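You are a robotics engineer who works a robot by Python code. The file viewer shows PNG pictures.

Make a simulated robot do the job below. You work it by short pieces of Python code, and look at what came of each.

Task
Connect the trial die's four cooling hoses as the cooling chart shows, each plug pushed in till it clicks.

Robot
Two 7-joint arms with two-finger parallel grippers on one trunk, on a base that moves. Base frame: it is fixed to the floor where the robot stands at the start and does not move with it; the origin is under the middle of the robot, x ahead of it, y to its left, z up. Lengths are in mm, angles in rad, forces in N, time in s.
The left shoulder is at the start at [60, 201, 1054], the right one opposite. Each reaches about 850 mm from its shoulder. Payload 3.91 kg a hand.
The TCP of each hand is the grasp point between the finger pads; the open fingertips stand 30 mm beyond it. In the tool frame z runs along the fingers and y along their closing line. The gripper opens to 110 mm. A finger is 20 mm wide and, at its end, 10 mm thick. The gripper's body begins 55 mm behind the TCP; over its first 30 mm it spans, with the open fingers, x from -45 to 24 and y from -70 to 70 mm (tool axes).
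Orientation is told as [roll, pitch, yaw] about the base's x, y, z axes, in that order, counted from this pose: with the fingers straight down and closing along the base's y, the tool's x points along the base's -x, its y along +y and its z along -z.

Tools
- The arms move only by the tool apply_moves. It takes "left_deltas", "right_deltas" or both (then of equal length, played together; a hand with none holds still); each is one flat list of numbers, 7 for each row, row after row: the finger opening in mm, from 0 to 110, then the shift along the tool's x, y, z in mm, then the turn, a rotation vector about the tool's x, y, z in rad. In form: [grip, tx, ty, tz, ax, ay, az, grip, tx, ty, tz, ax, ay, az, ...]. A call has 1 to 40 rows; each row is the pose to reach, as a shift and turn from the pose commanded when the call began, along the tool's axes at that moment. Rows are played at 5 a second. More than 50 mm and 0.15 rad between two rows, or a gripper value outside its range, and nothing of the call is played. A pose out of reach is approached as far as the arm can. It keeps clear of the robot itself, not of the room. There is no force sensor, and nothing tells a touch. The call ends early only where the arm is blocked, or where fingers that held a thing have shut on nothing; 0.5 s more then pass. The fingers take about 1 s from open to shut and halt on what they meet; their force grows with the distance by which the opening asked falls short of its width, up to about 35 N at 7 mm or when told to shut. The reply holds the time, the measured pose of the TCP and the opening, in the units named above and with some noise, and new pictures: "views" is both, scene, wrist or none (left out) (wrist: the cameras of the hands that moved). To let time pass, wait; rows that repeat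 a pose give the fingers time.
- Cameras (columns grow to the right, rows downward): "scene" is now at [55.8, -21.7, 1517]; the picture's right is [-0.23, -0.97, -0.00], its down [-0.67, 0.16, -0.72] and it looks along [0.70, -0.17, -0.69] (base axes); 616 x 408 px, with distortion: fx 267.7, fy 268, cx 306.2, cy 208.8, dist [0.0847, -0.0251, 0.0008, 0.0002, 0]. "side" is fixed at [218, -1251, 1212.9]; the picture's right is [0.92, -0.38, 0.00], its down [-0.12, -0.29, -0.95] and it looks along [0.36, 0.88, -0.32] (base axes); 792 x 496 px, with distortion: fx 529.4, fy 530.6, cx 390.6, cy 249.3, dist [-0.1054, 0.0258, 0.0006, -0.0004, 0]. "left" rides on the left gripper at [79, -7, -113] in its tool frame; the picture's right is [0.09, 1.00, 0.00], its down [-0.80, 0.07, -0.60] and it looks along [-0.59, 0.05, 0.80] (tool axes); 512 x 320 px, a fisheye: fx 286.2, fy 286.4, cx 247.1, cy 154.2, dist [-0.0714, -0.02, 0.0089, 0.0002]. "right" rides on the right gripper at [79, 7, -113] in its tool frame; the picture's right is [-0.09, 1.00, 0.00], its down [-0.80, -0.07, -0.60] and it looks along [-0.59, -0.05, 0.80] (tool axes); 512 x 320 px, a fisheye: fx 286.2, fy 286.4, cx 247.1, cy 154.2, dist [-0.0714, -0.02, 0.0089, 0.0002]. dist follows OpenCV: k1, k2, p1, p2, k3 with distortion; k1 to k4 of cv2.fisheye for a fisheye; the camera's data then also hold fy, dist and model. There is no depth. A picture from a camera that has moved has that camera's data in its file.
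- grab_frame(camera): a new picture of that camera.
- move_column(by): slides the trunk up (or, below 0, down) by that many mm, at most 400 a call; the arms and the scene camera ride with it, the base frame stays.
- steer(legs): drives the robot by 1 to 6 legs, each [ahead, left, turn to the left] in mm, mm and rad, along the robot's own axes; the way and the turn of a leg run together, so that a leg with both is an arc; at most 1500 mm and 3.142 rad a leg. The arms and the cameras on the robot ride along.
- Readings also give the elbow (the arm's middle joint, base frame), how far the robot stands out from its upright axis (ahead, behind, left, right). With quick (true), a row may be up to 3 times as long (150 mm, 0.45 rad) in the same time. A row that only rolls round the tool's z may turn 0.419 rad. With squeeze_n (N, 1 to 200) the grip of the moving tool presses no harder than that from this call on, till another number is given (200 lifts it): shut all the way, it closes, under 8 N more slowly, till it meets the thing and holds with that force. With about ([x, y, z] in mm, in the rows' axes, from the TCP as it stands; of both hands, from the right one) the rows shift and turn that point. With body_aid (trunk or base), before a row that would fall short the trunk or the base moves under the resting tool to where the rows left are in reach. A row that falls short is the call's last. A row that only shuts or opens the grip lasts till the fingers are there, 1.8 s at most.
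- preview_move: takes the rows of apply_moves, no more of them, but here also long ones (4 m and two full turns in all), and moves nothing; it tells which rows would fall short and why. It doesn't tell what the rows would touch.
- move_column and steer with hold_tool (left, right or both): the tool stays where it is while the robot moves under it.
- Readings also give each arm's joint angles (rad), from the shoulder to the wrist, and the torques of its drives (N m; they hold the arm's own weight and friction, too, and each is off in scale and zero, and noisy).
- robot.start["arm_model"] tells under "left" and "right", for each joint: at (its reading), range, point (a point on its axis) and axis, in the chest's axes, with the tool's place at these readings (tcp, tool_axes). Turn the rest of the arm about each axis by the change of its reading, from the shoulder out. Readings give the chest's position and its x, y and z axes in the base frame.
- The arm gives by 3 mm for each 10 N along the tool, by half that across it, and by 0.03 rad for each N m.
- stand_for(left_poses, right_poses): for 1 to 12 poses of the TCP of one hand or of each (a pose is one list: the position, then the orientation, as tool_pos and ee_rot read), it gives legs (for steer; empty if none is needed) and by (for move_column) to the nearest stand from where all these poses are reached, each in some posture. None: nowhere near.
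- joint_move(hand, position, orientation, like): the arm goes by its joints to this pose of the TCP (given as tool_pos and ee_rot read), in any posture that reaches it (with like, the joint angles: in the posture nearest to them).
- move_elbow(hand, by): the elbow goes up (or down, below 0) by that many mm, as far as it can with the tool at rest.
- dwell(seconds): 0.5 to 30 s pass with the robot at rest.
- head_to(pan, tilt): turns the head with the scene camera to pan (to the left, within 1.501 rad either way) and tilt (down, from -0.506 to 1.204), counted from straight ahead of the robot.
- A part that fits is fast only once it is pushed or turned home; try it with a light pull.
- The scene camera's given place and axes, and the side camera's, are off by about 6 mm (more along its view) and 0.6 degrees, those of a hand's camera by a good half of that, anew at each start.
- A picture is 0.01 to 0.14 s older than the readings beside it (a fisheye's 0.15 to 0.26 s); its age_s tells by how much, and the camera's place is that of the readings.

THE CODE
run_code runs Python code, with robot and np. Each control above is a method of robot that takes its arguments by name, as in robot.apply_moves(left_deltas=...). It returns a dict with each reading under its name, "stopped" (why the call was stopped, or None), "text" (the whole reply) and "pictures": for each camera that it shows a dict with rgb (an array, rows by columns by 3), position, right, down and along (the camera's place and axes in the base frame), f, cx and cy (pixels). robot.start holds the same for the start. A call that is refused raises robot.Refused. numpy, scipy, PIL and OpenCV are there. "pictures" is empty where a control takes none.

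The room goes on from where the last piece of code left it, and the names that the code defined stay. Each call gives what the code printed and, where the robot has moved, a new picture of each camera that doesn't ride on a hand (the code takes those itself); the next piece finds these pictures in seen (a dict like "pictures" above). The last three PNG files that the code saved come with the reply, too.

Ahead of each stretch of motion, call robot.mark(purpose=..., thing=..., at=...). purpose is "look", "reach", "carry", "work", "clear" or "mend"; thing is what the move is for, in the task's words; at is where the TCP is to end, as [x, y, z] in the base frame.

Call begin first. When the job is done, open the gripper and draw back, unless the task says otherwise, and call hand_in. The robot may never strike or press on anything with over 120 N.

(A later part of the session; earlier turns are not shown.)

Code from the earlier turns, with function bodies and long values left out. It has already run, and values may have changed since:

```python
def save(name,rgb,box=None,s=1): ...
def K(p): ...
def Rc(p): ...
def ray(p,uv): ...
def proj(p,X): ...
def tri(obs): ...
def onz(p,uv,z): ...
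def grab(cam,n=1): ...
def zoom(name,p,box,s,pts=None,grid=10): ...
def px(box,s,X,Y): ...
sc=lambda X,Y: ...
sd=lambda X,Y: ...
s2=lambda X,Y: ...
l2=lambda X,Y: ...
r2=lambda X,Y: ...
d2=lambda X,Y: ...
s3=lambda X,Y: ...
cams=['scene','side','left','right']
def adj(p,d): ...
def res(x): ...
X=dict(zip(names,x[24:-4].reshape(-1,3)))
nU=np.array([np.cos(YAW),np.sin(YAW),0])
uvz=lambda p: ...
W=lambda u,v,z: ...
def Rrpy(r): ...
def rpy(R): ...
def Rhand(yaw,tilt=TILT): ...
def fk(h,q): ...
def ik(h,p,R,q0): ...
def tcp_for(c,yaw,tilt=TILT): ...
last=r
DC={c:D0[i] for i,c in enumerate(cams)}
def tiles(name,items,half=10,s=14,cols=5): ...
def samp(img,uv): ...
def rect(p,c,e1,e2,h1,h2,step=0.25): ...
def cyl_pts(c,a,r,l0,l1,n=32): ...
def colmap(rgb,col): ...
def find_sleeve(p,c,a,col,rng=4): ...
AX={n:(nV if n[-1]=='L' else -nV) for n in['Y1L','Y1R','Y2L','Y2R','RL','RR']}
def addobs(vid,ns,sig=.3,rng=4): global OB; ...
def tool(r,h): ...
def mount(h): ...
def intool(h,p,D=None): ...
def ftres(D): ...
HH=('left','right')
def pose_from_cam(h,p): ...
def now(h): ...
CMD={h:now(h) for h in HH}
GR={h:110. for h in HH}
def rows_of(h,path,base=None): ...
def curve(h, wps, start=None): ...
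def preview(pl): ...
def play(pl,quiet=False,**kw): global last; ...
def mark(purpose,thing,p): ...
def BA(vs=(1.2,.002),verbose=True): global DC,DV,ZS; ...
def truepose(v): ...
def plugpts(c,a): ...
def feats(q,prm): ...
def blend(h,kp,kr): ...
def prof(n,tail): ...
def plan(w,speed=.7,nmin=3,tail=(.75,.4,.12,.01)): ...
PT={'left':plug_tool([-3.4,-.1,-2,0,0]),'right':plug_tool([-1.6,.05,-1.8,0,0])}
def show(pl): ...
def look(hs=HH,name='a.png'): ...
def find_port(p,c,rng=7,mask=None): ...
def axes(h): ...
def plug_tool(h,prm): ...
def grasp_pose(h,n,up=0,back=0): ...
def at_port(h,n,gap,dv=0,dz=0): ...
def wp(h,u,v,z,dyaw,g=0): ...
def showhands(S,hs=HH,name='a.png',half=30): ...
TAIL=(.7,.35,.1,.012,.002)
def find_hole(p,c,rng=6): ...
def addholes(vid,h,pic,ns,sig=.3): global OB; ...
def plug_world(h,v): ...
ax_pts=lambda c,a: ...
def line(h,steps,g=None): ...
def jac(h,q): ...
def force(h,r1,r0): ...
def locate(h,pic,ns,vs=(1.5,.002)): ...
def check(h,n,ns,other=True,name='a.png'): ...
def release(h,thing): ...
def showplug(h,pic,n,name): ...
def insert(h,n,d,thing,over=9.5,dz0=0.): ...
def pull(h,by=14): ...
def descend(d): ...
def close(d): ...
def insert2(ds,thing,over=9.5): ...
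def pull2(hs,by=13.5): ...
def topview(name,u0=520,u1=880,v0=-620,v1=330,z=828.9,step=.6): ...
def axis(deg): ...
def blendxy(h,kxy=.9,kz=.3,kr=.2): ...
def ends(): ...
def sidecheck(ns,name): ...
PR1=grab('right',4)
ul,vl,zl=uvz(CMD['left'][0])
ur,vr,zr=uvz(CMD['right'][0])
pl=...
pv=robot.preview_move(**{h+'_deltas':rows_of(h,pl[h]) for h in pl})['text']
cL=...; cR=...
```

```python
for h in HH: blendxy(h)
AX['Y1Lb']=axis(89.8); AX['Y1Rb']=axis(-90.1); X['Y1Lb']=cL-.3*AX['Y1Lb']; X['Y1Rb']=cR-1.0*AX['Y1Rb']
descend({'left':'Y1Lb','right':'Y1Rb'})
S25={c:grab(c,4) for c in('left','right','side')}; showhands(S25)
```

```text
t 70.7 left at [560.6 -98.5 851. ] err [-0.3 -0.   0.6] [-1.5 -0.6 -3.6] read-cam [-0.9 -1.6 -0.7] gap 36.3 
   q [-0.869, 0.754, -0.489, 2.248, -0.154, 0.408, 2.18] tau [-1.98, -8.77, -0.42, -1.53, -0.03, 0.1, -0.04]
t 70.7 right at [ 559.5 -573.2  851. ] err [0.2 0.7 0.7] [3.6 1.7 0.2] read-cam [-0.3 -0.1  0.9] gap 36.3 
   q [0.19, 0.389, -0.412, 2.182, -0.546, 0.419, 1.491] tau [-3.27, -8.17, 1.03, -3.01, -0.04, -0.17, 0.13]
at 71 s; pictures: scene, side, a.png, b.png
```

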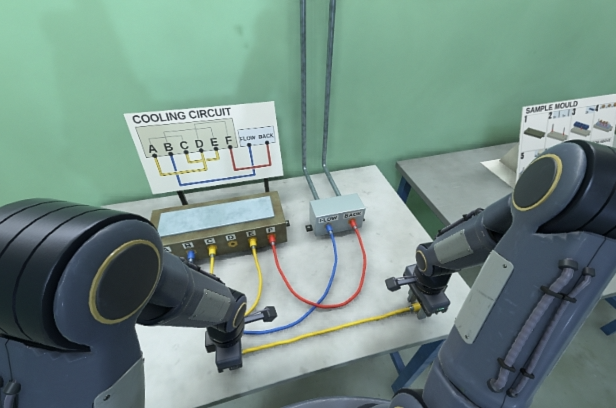

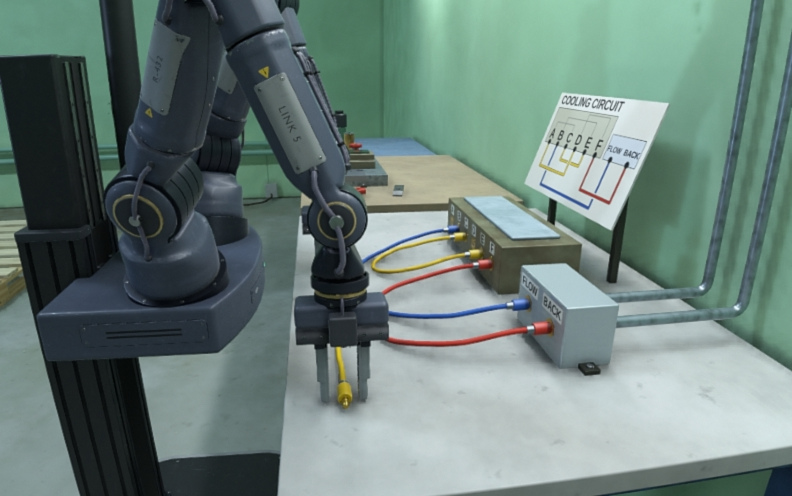

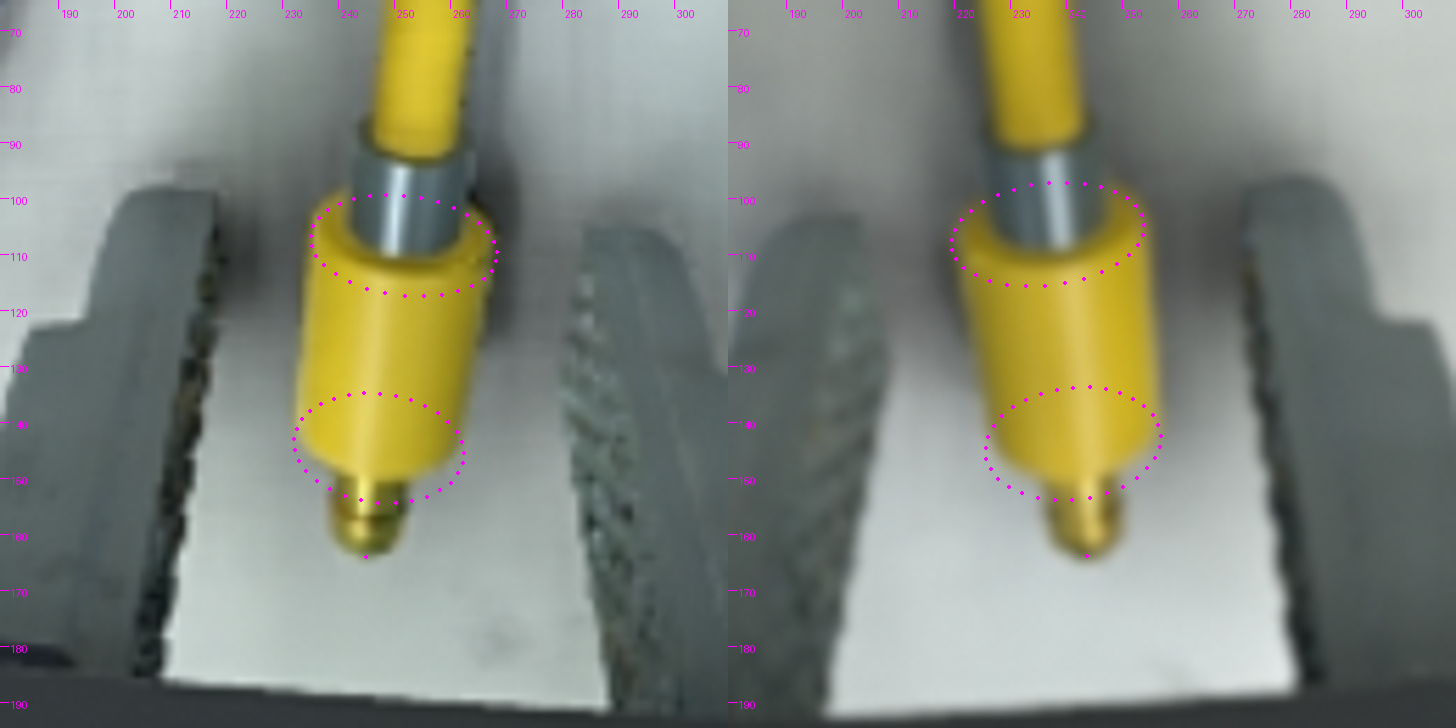

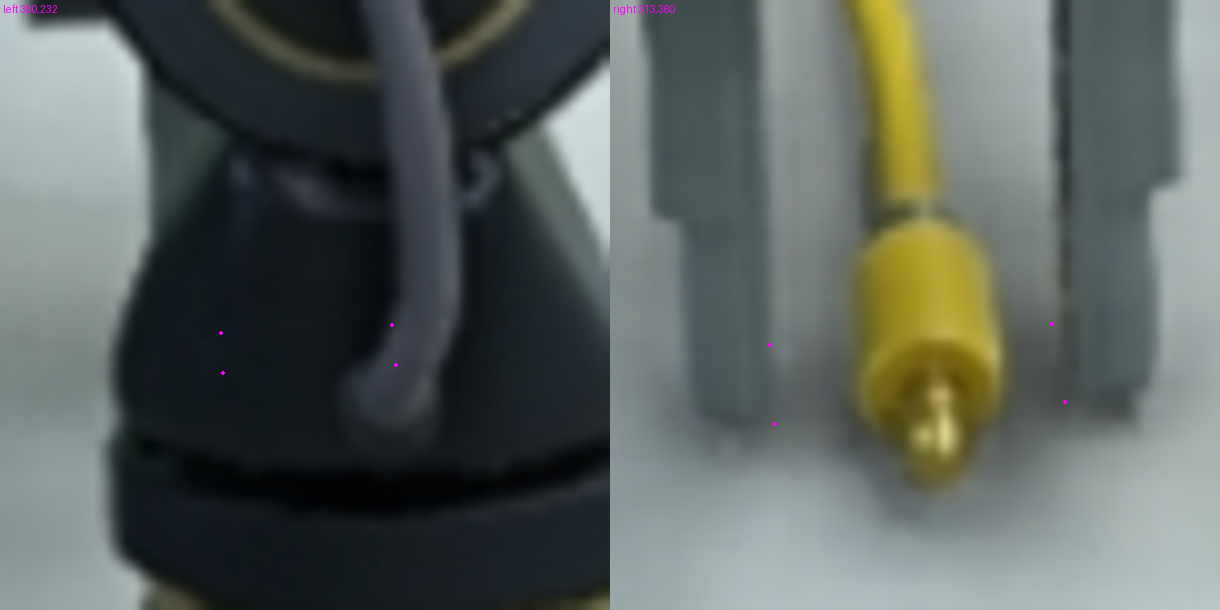

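```python
close({'left':(0,0,0),'right':(0,0,0)})
S26={c:grab(c,4) for c in('left','right','side')}; showhands(S26)
PT['left']=plug_tool('left',[-.6,0,-1.5,0,0]); PT['right']=plug_tool('right',[.2,0,-2,0,0])
def planY():
    return plan({'left':[wp('left',565,-99,900,84),wp('left',680,-20,975,49),wp('left',797,54,970,11),(*at_port('left','A',14),0)],
         'right':[wp('right',564,-562,900,-84),wp('right',680,-415,975,-49),wp('right',797,-185,970,-11),(*at_port('right','D',14),0)]},speed=.75,tail=TAIL)
pl=planY(); print(ends()); show(pl)
preview({h:pl[h]+[(0,pl[h][-1][1]+42*nU,pl[h][-1][2])] for h in HH})
```

```text
t 71.7 left at [561.7 -98.2 851. ] err [0.8 0.2 0.7] [-0.2  0.   5.1] read-cam [-1.5 -1.6 -0.6] gap 16.6 
   q [-0.869, 0.756, -0.49, 2.244, -0.15, 0.412, 2.183] tau [-3.21, -8.8, -0.24, -1.68, 0.03, -0.08, 0.06]
t 71.7 right at [ 559.8 -574.9  852.6] err [ 0.5 -0.9  2.3] [2.9 2.8 0. ] read-cam [ 0.7  1.6 -1.2] gap 16.5 
   q [0.183, 0.391, -0.417, 2.182, -0.55, 0.421, 1.497] tau [-2.89, -8.91, 0.94, -2.78, -0.1, -0.03, 0.09]
434
l [561. -99. 866.] 88 g0  r [ 560. -571.  867.] -88 g0  ends 431
l [564. -99. 894.] 85 g0  r [ 563. -564.  896.] -85 g0  ends 423
l [571. -97. 915.] 80 g0  r [ 573. -548.  918.] -79 g0  ends 411
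l [586. -87. 933.] 75 g0  r [ 592. -524.  938.] -73 g0  ends 398
l [607. -72. 949.] 69 g0  r [ 617. -495.  955.] -66 g0  ends 385
l [630. -55. 962.] 63 g0  r [ 644. -463.  967.] -59 g0  ends 372
l [655. -38. 971.] 56 g0  r [ 669. -431.  974.] -52 g0  ends 359
l [676. -22. 975.] 50 g0  r [ 690. -399.  975.] -46 g0  ends 346
l [696. -10. 975.] 44 g0  r [ 710. -366.  975.] -40 g0  ends 329
l [716.   4. 975.] 38 g0  r [ 730. -330.  974.] -34 g0  ends 310
l [737.  17. 974.] 32 g0  r [ 749. -294.  974.] -28 g0  ends 291
l [757.  30. 973.] 26 g0  r [ 767. -258.  973.] -22 g0  ends 271
l [774.  41. 972.] 20 g0  r [ 782. -224.  972.] -17 g0  ends 252
l [789.  50. 971.] 14 g0  r [ 794. -193.  970.] -12 g0  ends 234
l [801.  56. 967.] 9 g0  r [ 803. -166.  962.] -8 g0  ends 216
l [810.  60. 937.] 5 g0  r [ 810. -142.  932.] -4 g0  ends 199
l [815.  62. 907.] 2 g0  r [ 814. -126.  905.] -2 g0  ends 187
l [817.  63. 891.] 0 g0  r [ 816. -119.  891.] -0 g0  ends 182
l [817.  63. 887.] 0 g0  r [ 816. -117.  887.] -0 g0  ends 180
l [817.  63. 886.] 0 g0  r [ 816. -117.  887.] -0 g0  ends 180
l [817.  63. 886.] -0 g0  r [ 816. -117.  887.] -0 g0  ends 180
22 rows: every row is in reach
at 72 s; pictures: scene, side, a.png, b.png
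```

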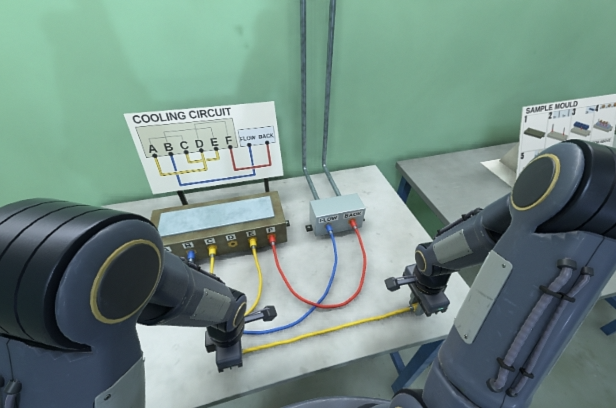

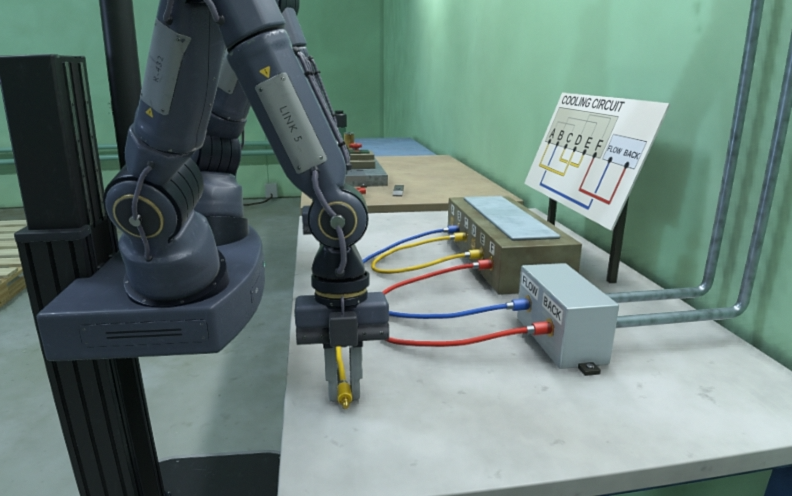

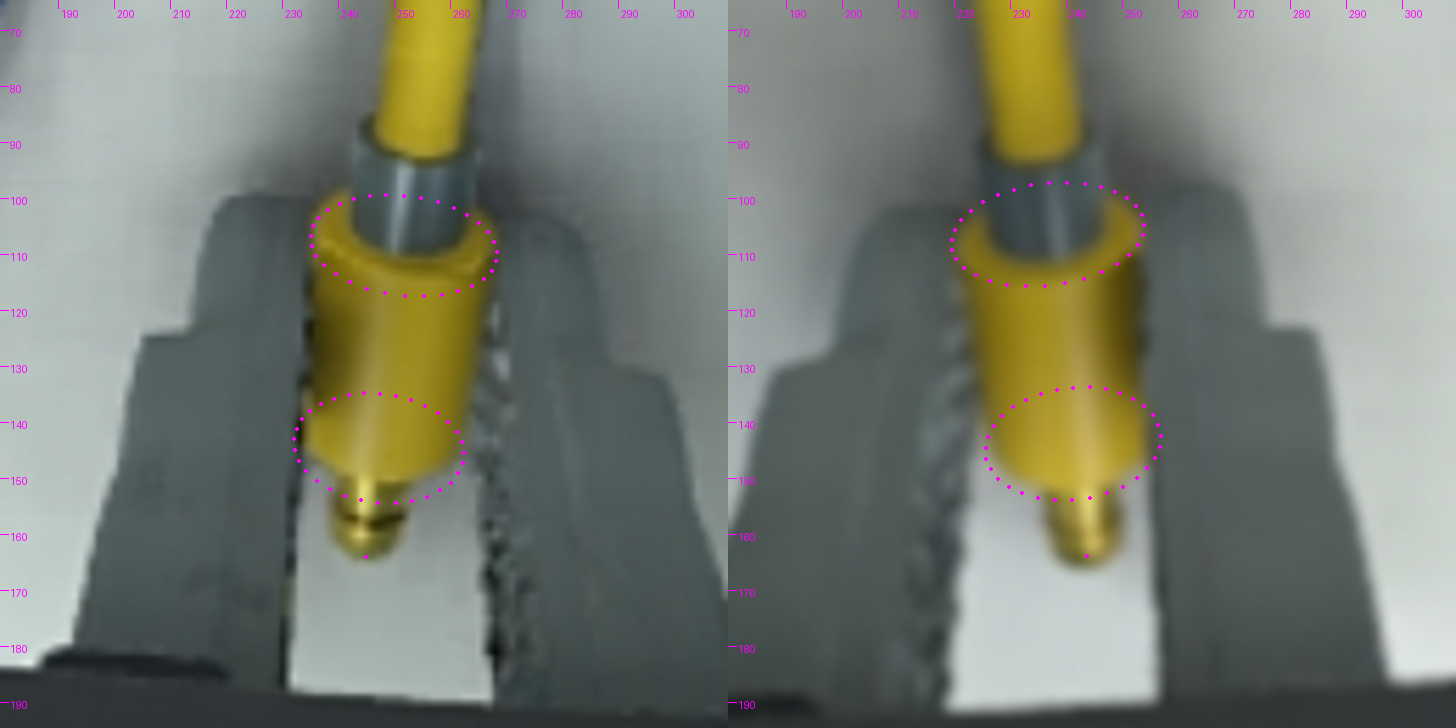

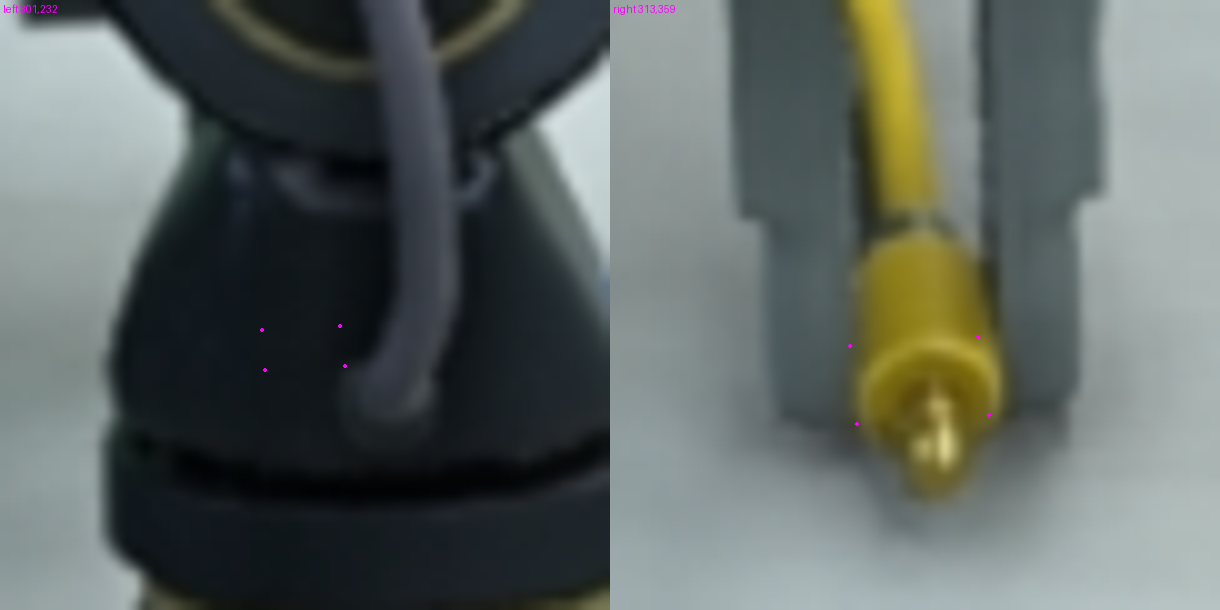

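```python
PT['left']=plug_tool('left',[-1.2,0,-1.5,0,0]); PT['right']=plug_tool('right',[1.1,0,-2,0,0])
pl=planY()
mark('carry','second yellow cooling hose, plugs to ports A and D',pl['left'][-1][1])
r=play(pl); rfree=last
SL_=check('left','A',['A','D'],name='a.png'); SR_=check('right','D',['A','D'],name='b.png')
save('c.png',np.vstack([SL_[h]['rgb'][:220] for h in HH]),None,3)
```

```text
t 76.9 left at [817.6  63.8 885.1] err [-0.1  0.6 -1.2] [-1.5  1.8  4.9] read-cam [-0.8 -0.2  0.8] gap 16.5 
   q [-0.028, 0.794, -0.162, 1.422, -0.304, 0.836, 0.108] tau [-5.66, -16.25, 0.76, -4.29, 0.1, -0.07, 0.06]
t 76.9 right at [ 816.3 -116.4  885.7] err [ 1.2  0.1 -1.2] [-2.1 -0.6 -2.6] read-cam [-0.4 -0.1  0.1] gap 16.5 
   q [-0.419, 1.18, 0.188, 1.059, -0.604, 1.087, 0.815] tau [-6.04, -17.84, 3.12, -5.44, -0.06, -0.15, 0.07]
left tip-A [-15.13  -0.99   0.07] axis [ 1.     0.005 -0.002] fit 0.07
right tip-D [-13.6    0.82  -0.62] axis [ 1.    -0.002  0.001] fit 0.04
at 77 s; pictures: scene, side, a.png, b.png, c.png
```

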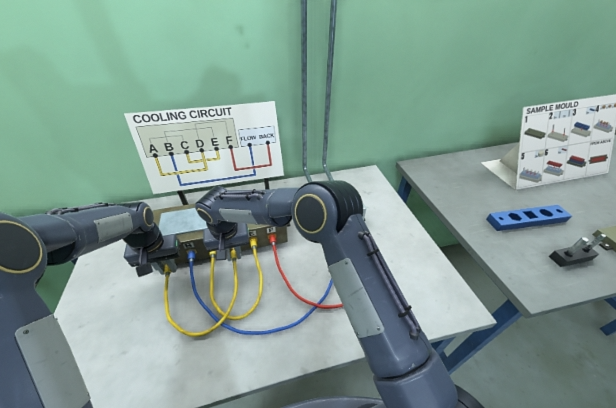

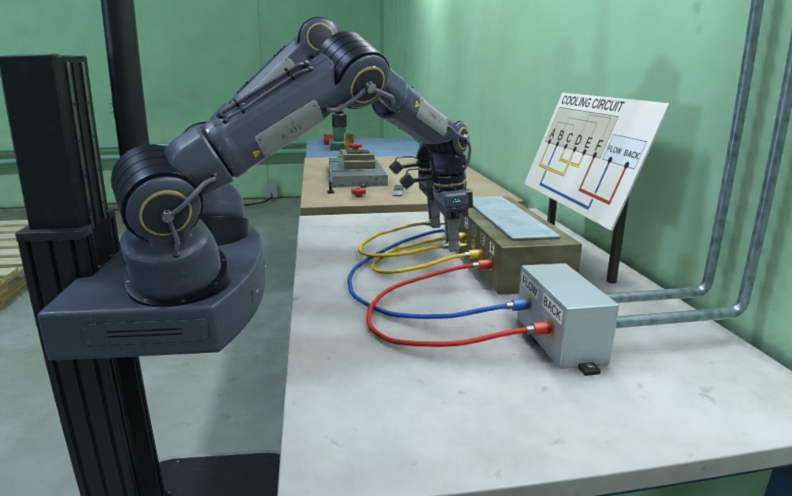

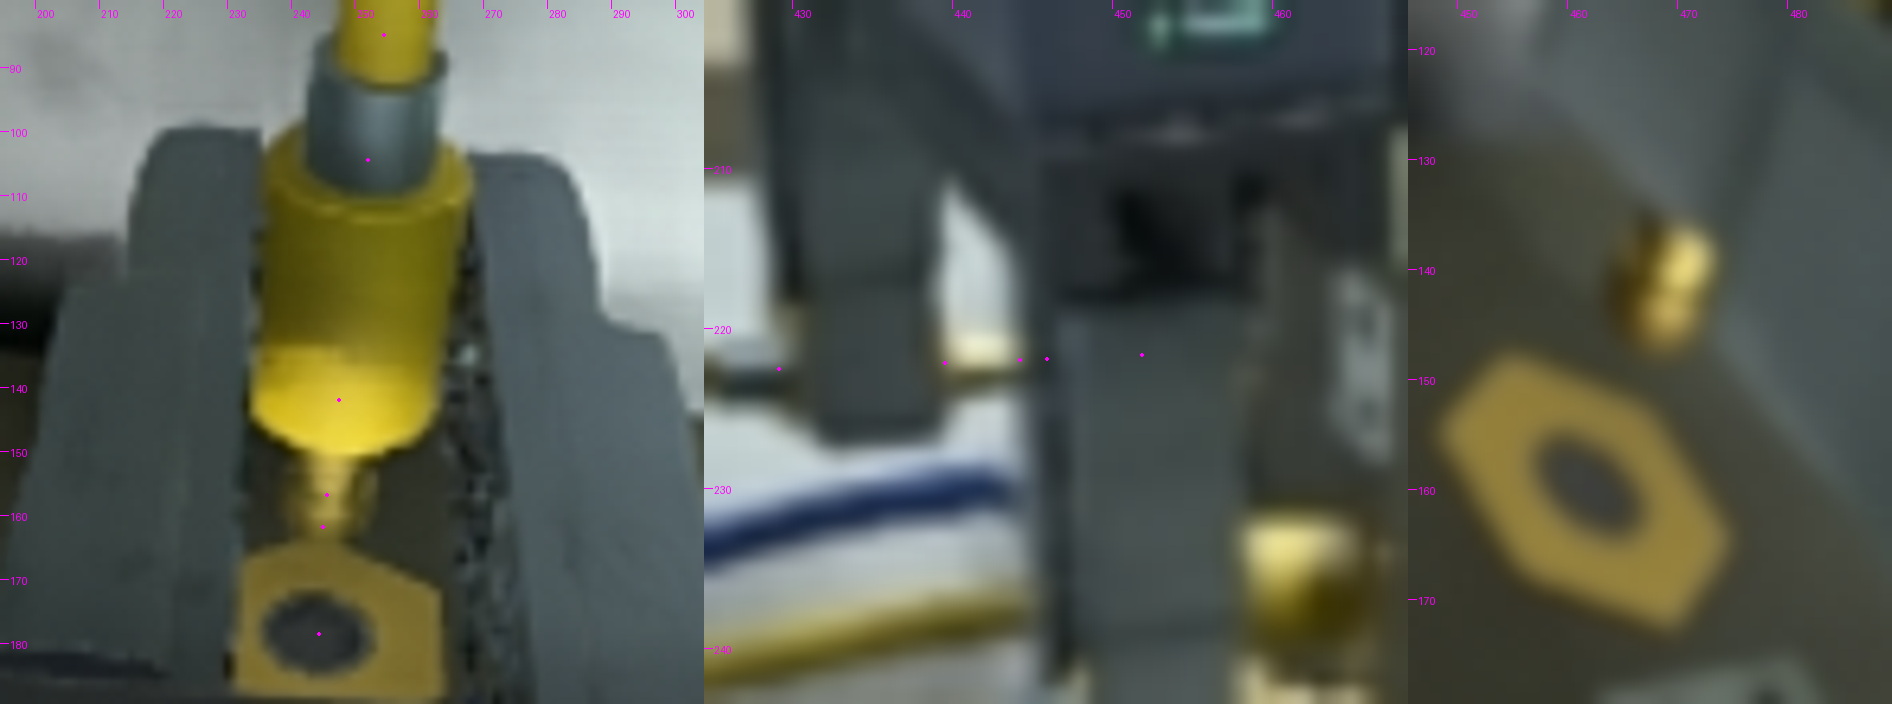

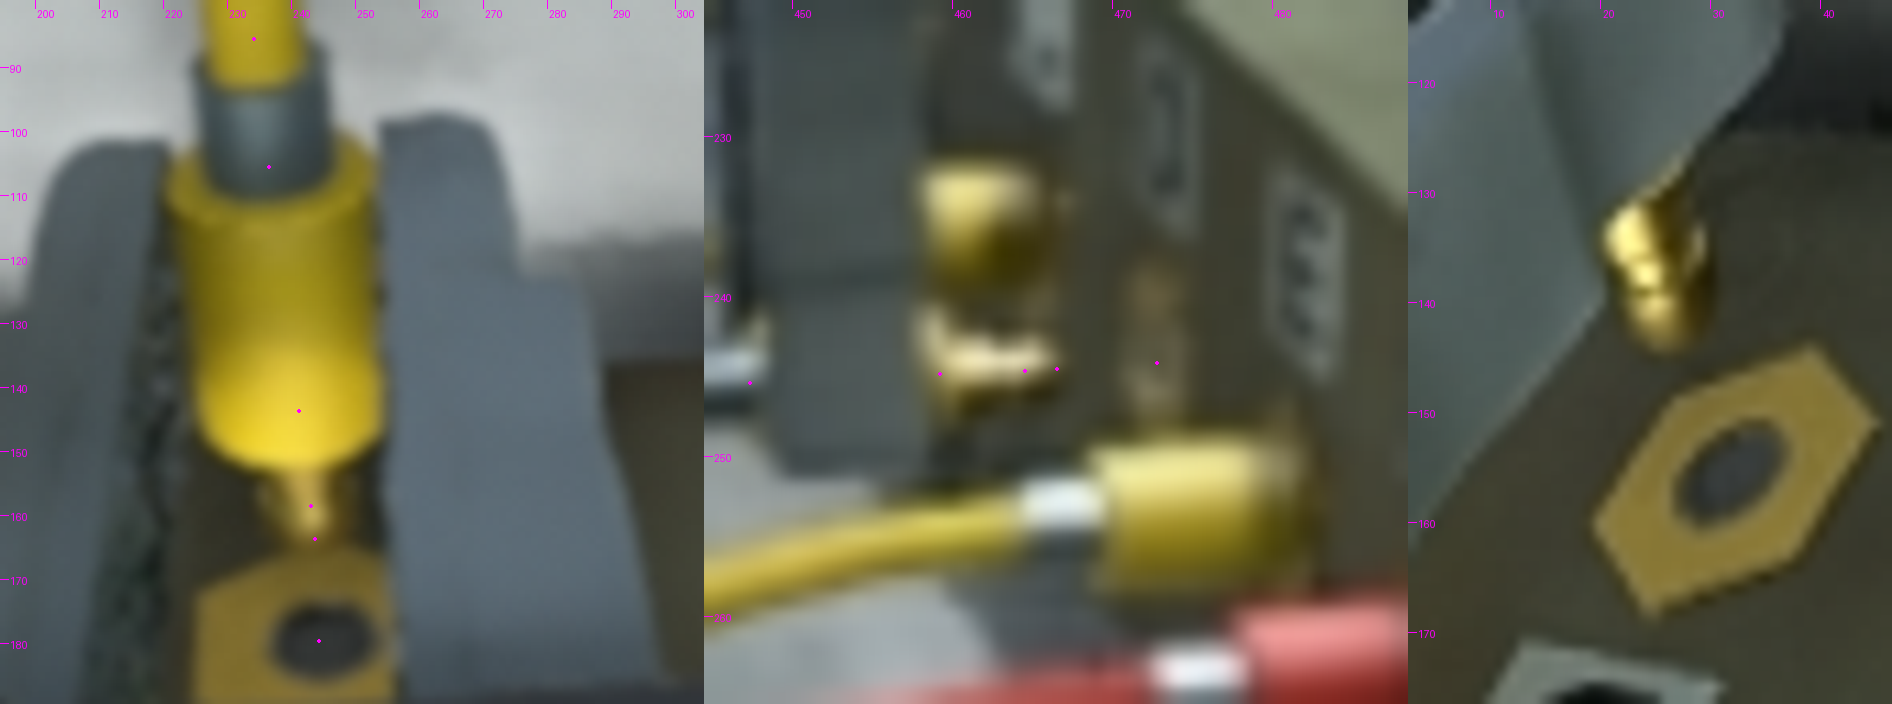

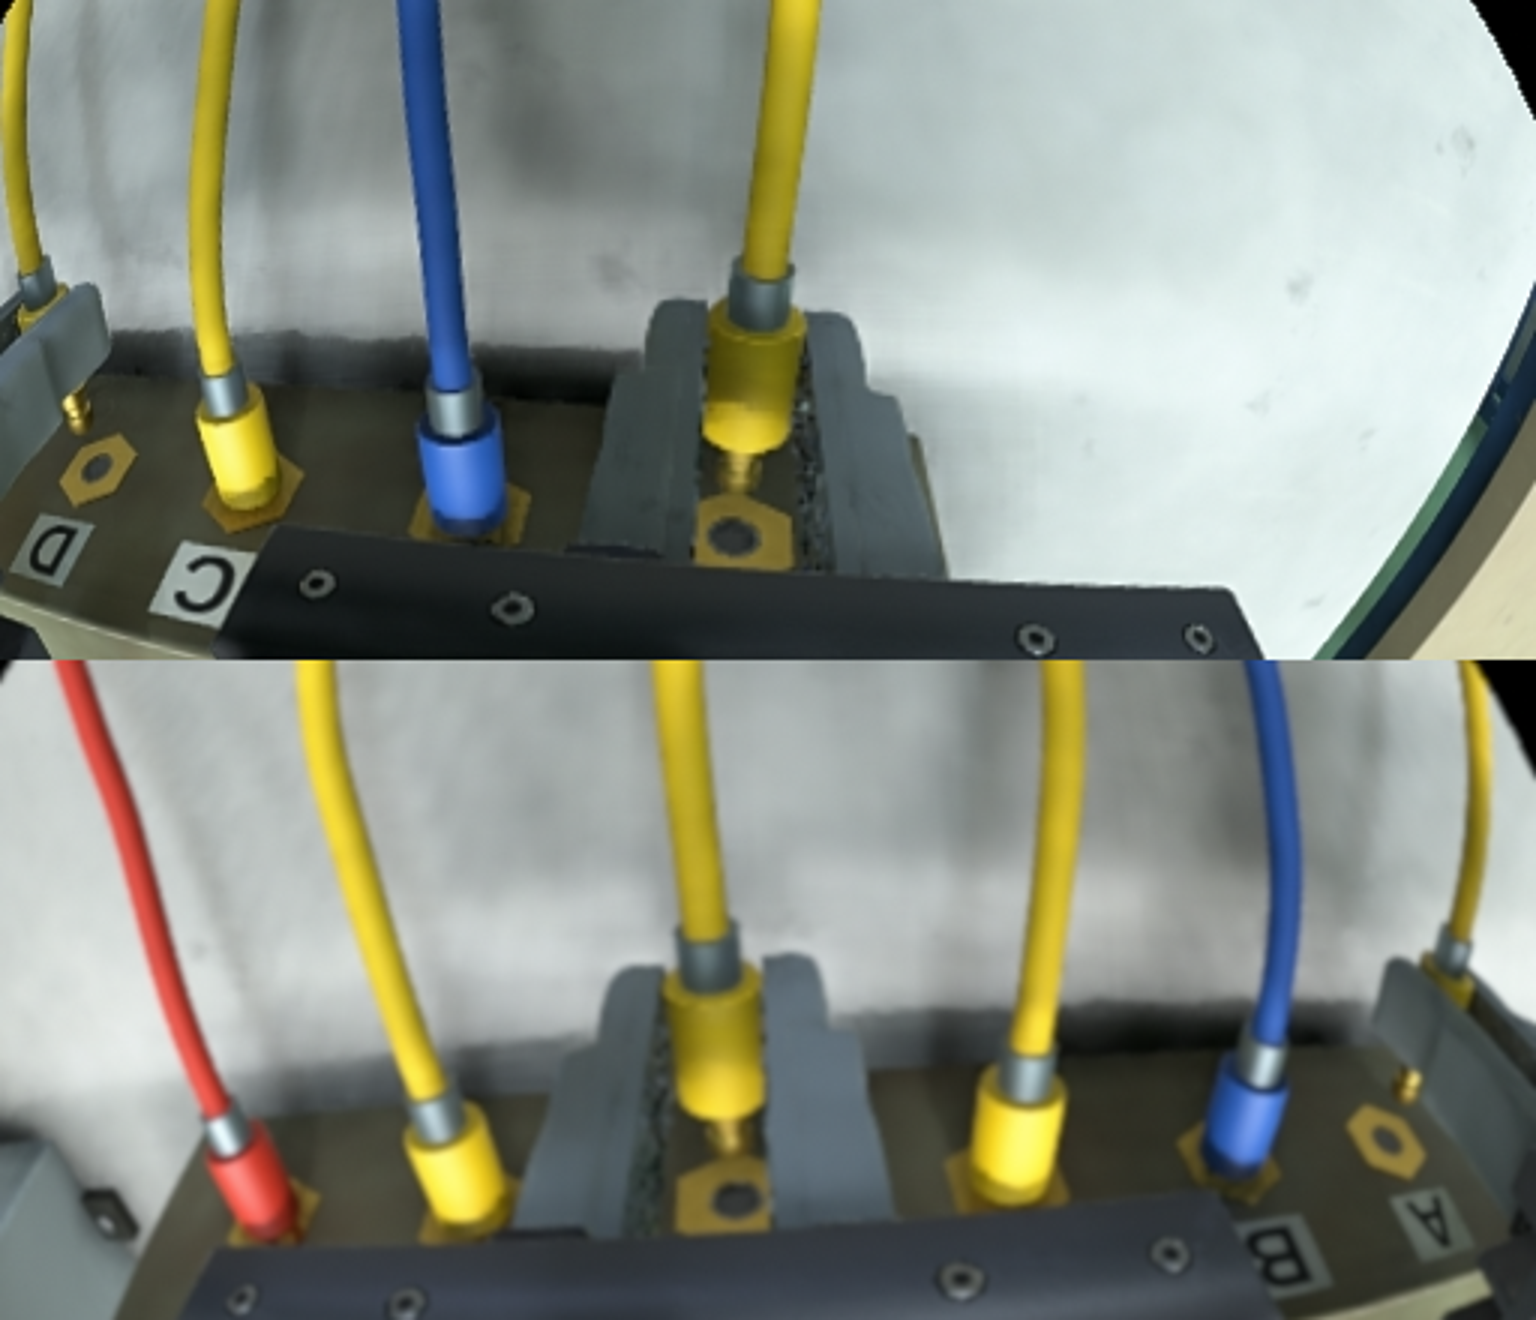

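```python
insert2({'left':('A',(-15.1,-.9,0.)),'right':('D',(-13.6,.6,-.7))},'second yellow cooling hose, plugs into ports A and D',over=10.5)
save('a.png',np.hstack([np.array(zoom(None,grab(h,4),(195,80,305,190),6.4)) for h in HH])); sidecheck(['A','D'],'b.png')
```

```text
t 79.3 left at [849.5  65.1 886.2] err [-9.2  0.9 -0.1] [-0.6 29.7  4.1] read-cam [-0.7 -0.6  0.5] gap 16.7 
   q [-0.01, 0.897, -0.145, 1.215, -0.283, 0.967, 0.075] tau [-8.4, -19.33, 2.52, -11.41, -0.01, -4.49, 0.01]
t 79.3 right at [ 845.3 -116.7  888.2] err [-9.4  0.4  0.6] [-5.8 17.8 -3.2] read-cam [ 0.4  0.8 -0.2] gap 16.5 
   q [-0.403, 1.283, 0.197, 0.829, -0.578, 1.206, 0.712] tau [-4.27, -21.01, 0.77, -11.2, -2.03, -3.29, 0.03]
force left [20.1 -0.9  0.7]
force right [18.5  3.3 -1.2]
at 79 s; pictures: scene, side, a.png, b.png
```

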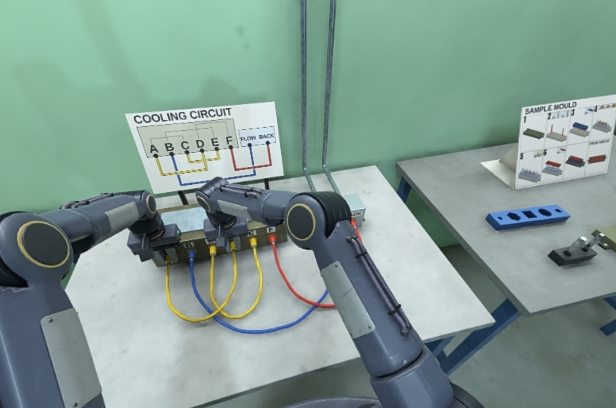

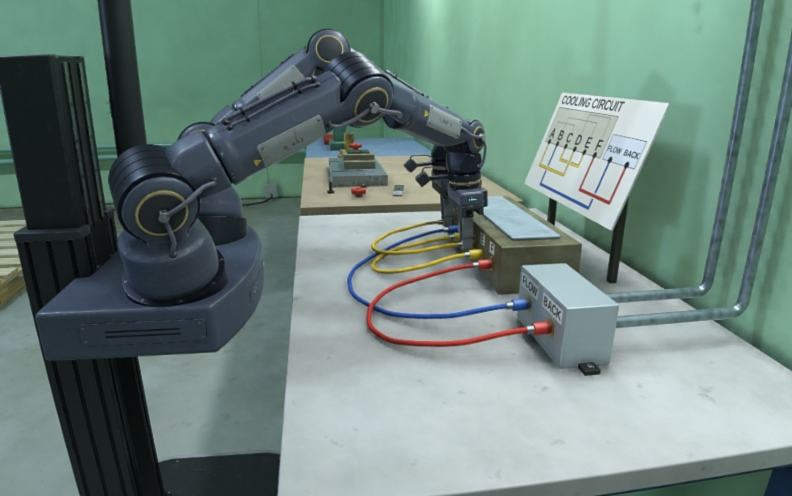

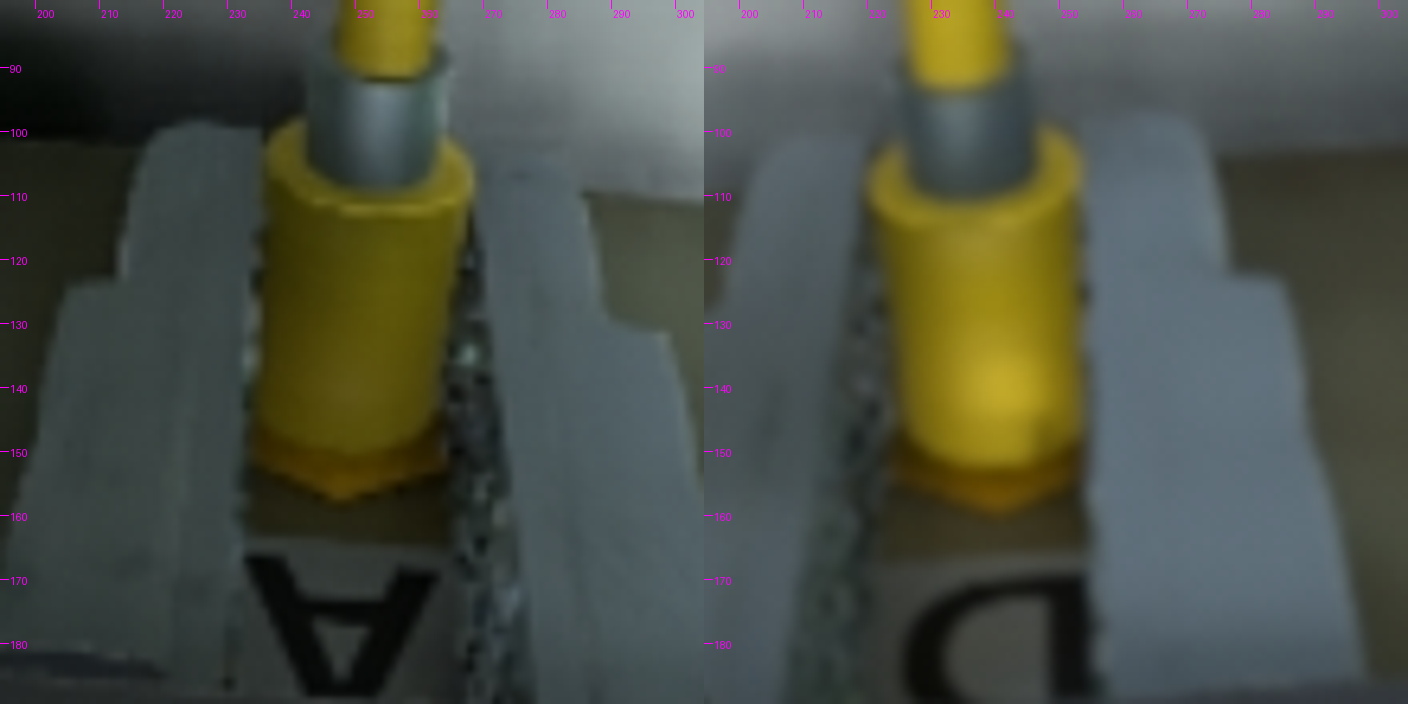

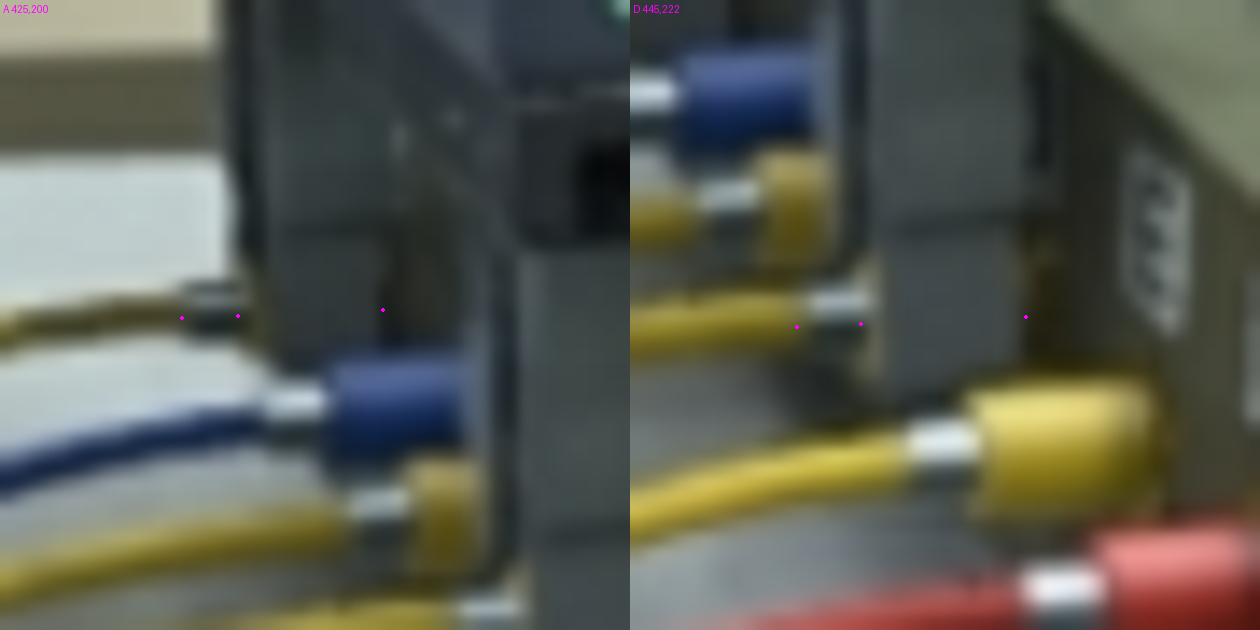

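```python
pull2(HH,15)
save('a.png',np.hstack([np.array(zoom(None,grab(h,4),(195,80,305,190),6.4)) for h in HH])); sidecheck(['A','D'],'b.png')
```

```text
t 80.2 left at [849.1  65.7 887.2] err [5.4 1.5 0.9] [-0.6 -1.5  5.3] read-cam [ 0.4 -1.8 -1.5] gap 16.4 
   q [-0.016, 0.859, -0.152, 1.286, -0.29, 0.899, 0.086] tau [-6.11, -16.27, 0.79, -1.93, 0.21, 1.13, 0.07]
t 80.2 right at [ 845.7 -116.6  886.6] err [ 6.   0.6 -0.9] [  1.2 -10.6  -1.3] read-cam [-1.4  0.1 -0.7] gap 16.5 
   q [-0.41, 1.237, 0.187, 0.918, -0.593, 1.141, 0.752] tau [-8.27, -17.3, 3.64, -2.15, 0.95, 1.68, 0.18]
force left [-7.4 -1.2  2.4]
force right [-11.8  -2.6   3.2]
at 80 s; pictures: scene, side, a.png, b.png
```

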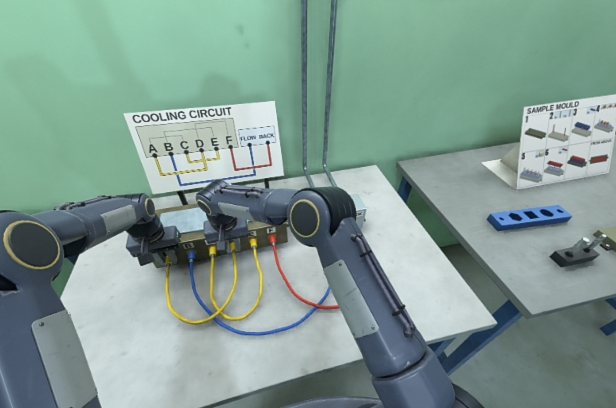

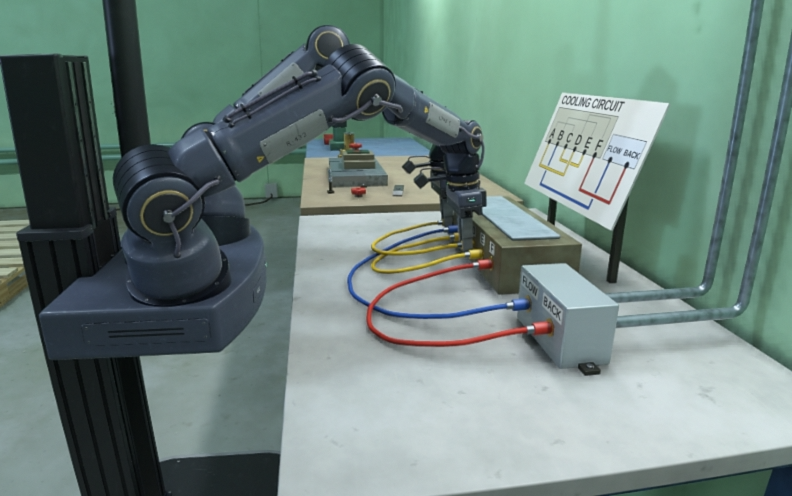

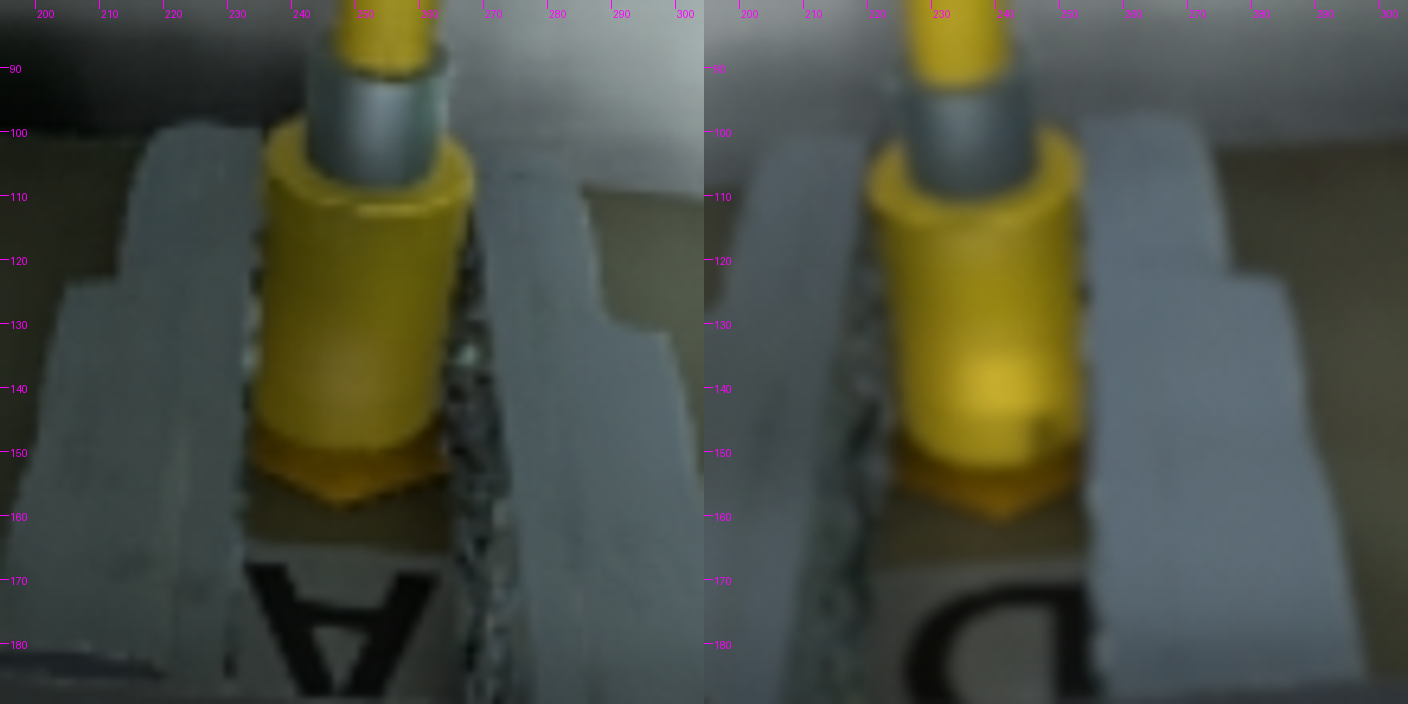

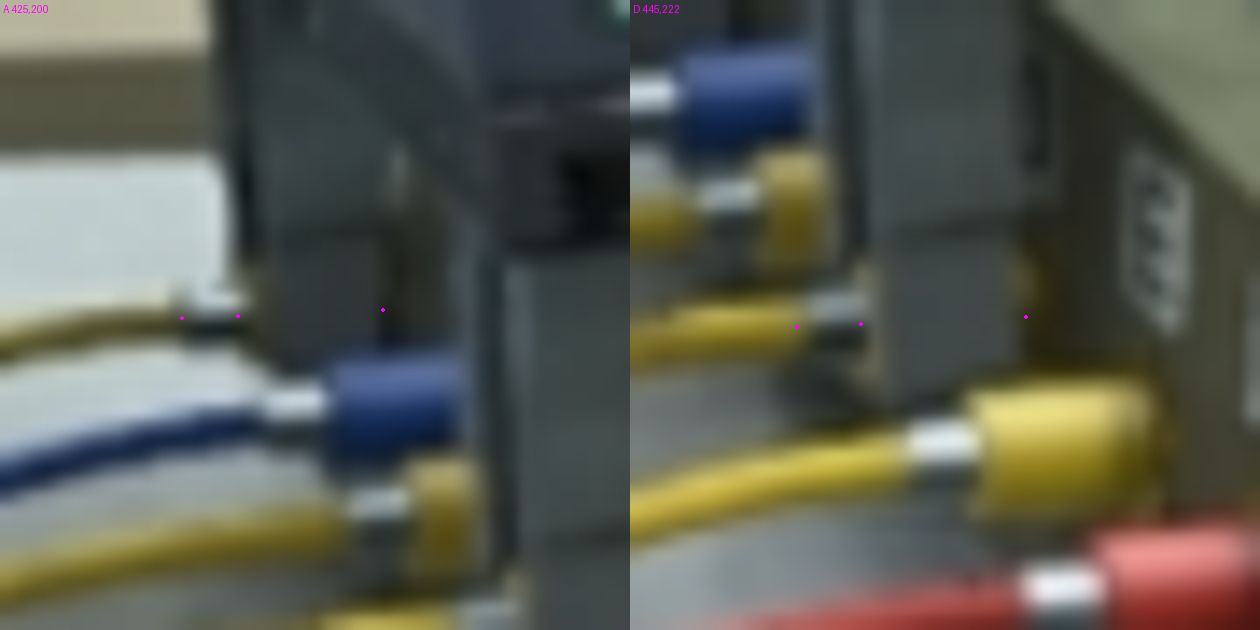

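```python
mark('clear','second yellow cooling hose',W(690,110,1050))
ul,vl,zl=uvz(CMD['left'][0]); ur,vr,zr=uvz(CMD['right'][0])
for h in HH: GR[h]=36.
pl=plan({'left':[wp('left',ul-12,vl,zl+45,0,36),wp('left',690,110,1050,0,90)],
         'right':[wp('right',ur-12,vr-2,zr+45,0,36),wp('right',690,-330,1050,0,90)]},speed=.7,tail=(.6,.25))
for h in HH: pl[h]=[(36,*CMD[h])]+pl[h]
show(pl)
r=play(pl)
SF={c:grab(c,4) for c in cams}
save('a.png',np.vstack([SF[h]['rgb'][:220] for h in HH]),None,3)
zoom('b.png',SF['side'],(335,85,675,375),4.5,grid=0)
```

```text
l [844.  64. 886.] -0 g36  r [ 840. -117.  888.] -0 g36  ends 181
l [842.  64. 896.] -0 g36  r [ 837. -117.  901.] -0 g36  ends 182
l [838.  64. 915.] -0 g36  r [ 830. -119.  927.] 0 g36  ends 183
l [830.  64. 936.] 0 g36  r [ 820. -122.  948.] -0 g36  ends 187
l [820.  65. 954.] 0 g37  r [ 808. -132.  969.] -0 g39  ends 198
l [808.  68. 972.] 0 g41  r [ 795. -146.  988.] -0 g42  ends 215
l [793.  72. 988.] 0 g46  r [ 781. -166. 1005.] -0 g47  ends 239
l [ 776.   78. 1004.] 0 g52  r [ 765. -191. 1020.] -0 g54  ends 270
l [ 757.   85. 1018.] 0 g60  r [ 748. -221. 1033.] -0 g61  ends 306
l [ 736.   93. 1031.] 0 g70  r [ 729. -255. 1043.] -0 g70  ends 348
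l [ 712.  102. 1042.] 0 g80  r [ 709. -294. 1048.] -0 g80  ends 395
l [ 697.  107. 1048.] 0 g87  r [ 696. -319. 1050.] -0 g87  ends 427
l [ 690.  110. 1050.] 0 g90  r [ 690. -330. 1050.] -0 g90  ends 440
t 84.0 left at [ 688.9  108.7 1049.2] err [-1.1 -1.3 -0.8] [-4.2  3.   0.3] read-cam [ 1.4 -0.   0.3] gap 89.5 
   q [-0.089, 0.211, -0.178, 1.721, -0.335, 1.114, 0.038] tau [-2.85, -8.35, 1.54, -4.73, -0.01, -0.03, 0.05]
t 84.0 right at [ 691.2 -329.9 1050.2] err [1.2 0.1 0.2] [-0.  -2.5  0.7] read-cam [-1.4  0.6  0.3] gap 90.7 
   q [-0.159, 0.346, 0.223, 1.738, -0.478, 1.154, 0.565] tau [-3.96, -8.64, 2.81, -6.05, -0.12, -0.04, 0.13]
at 84 s; pictures: scene, side, a.png, b.png
```

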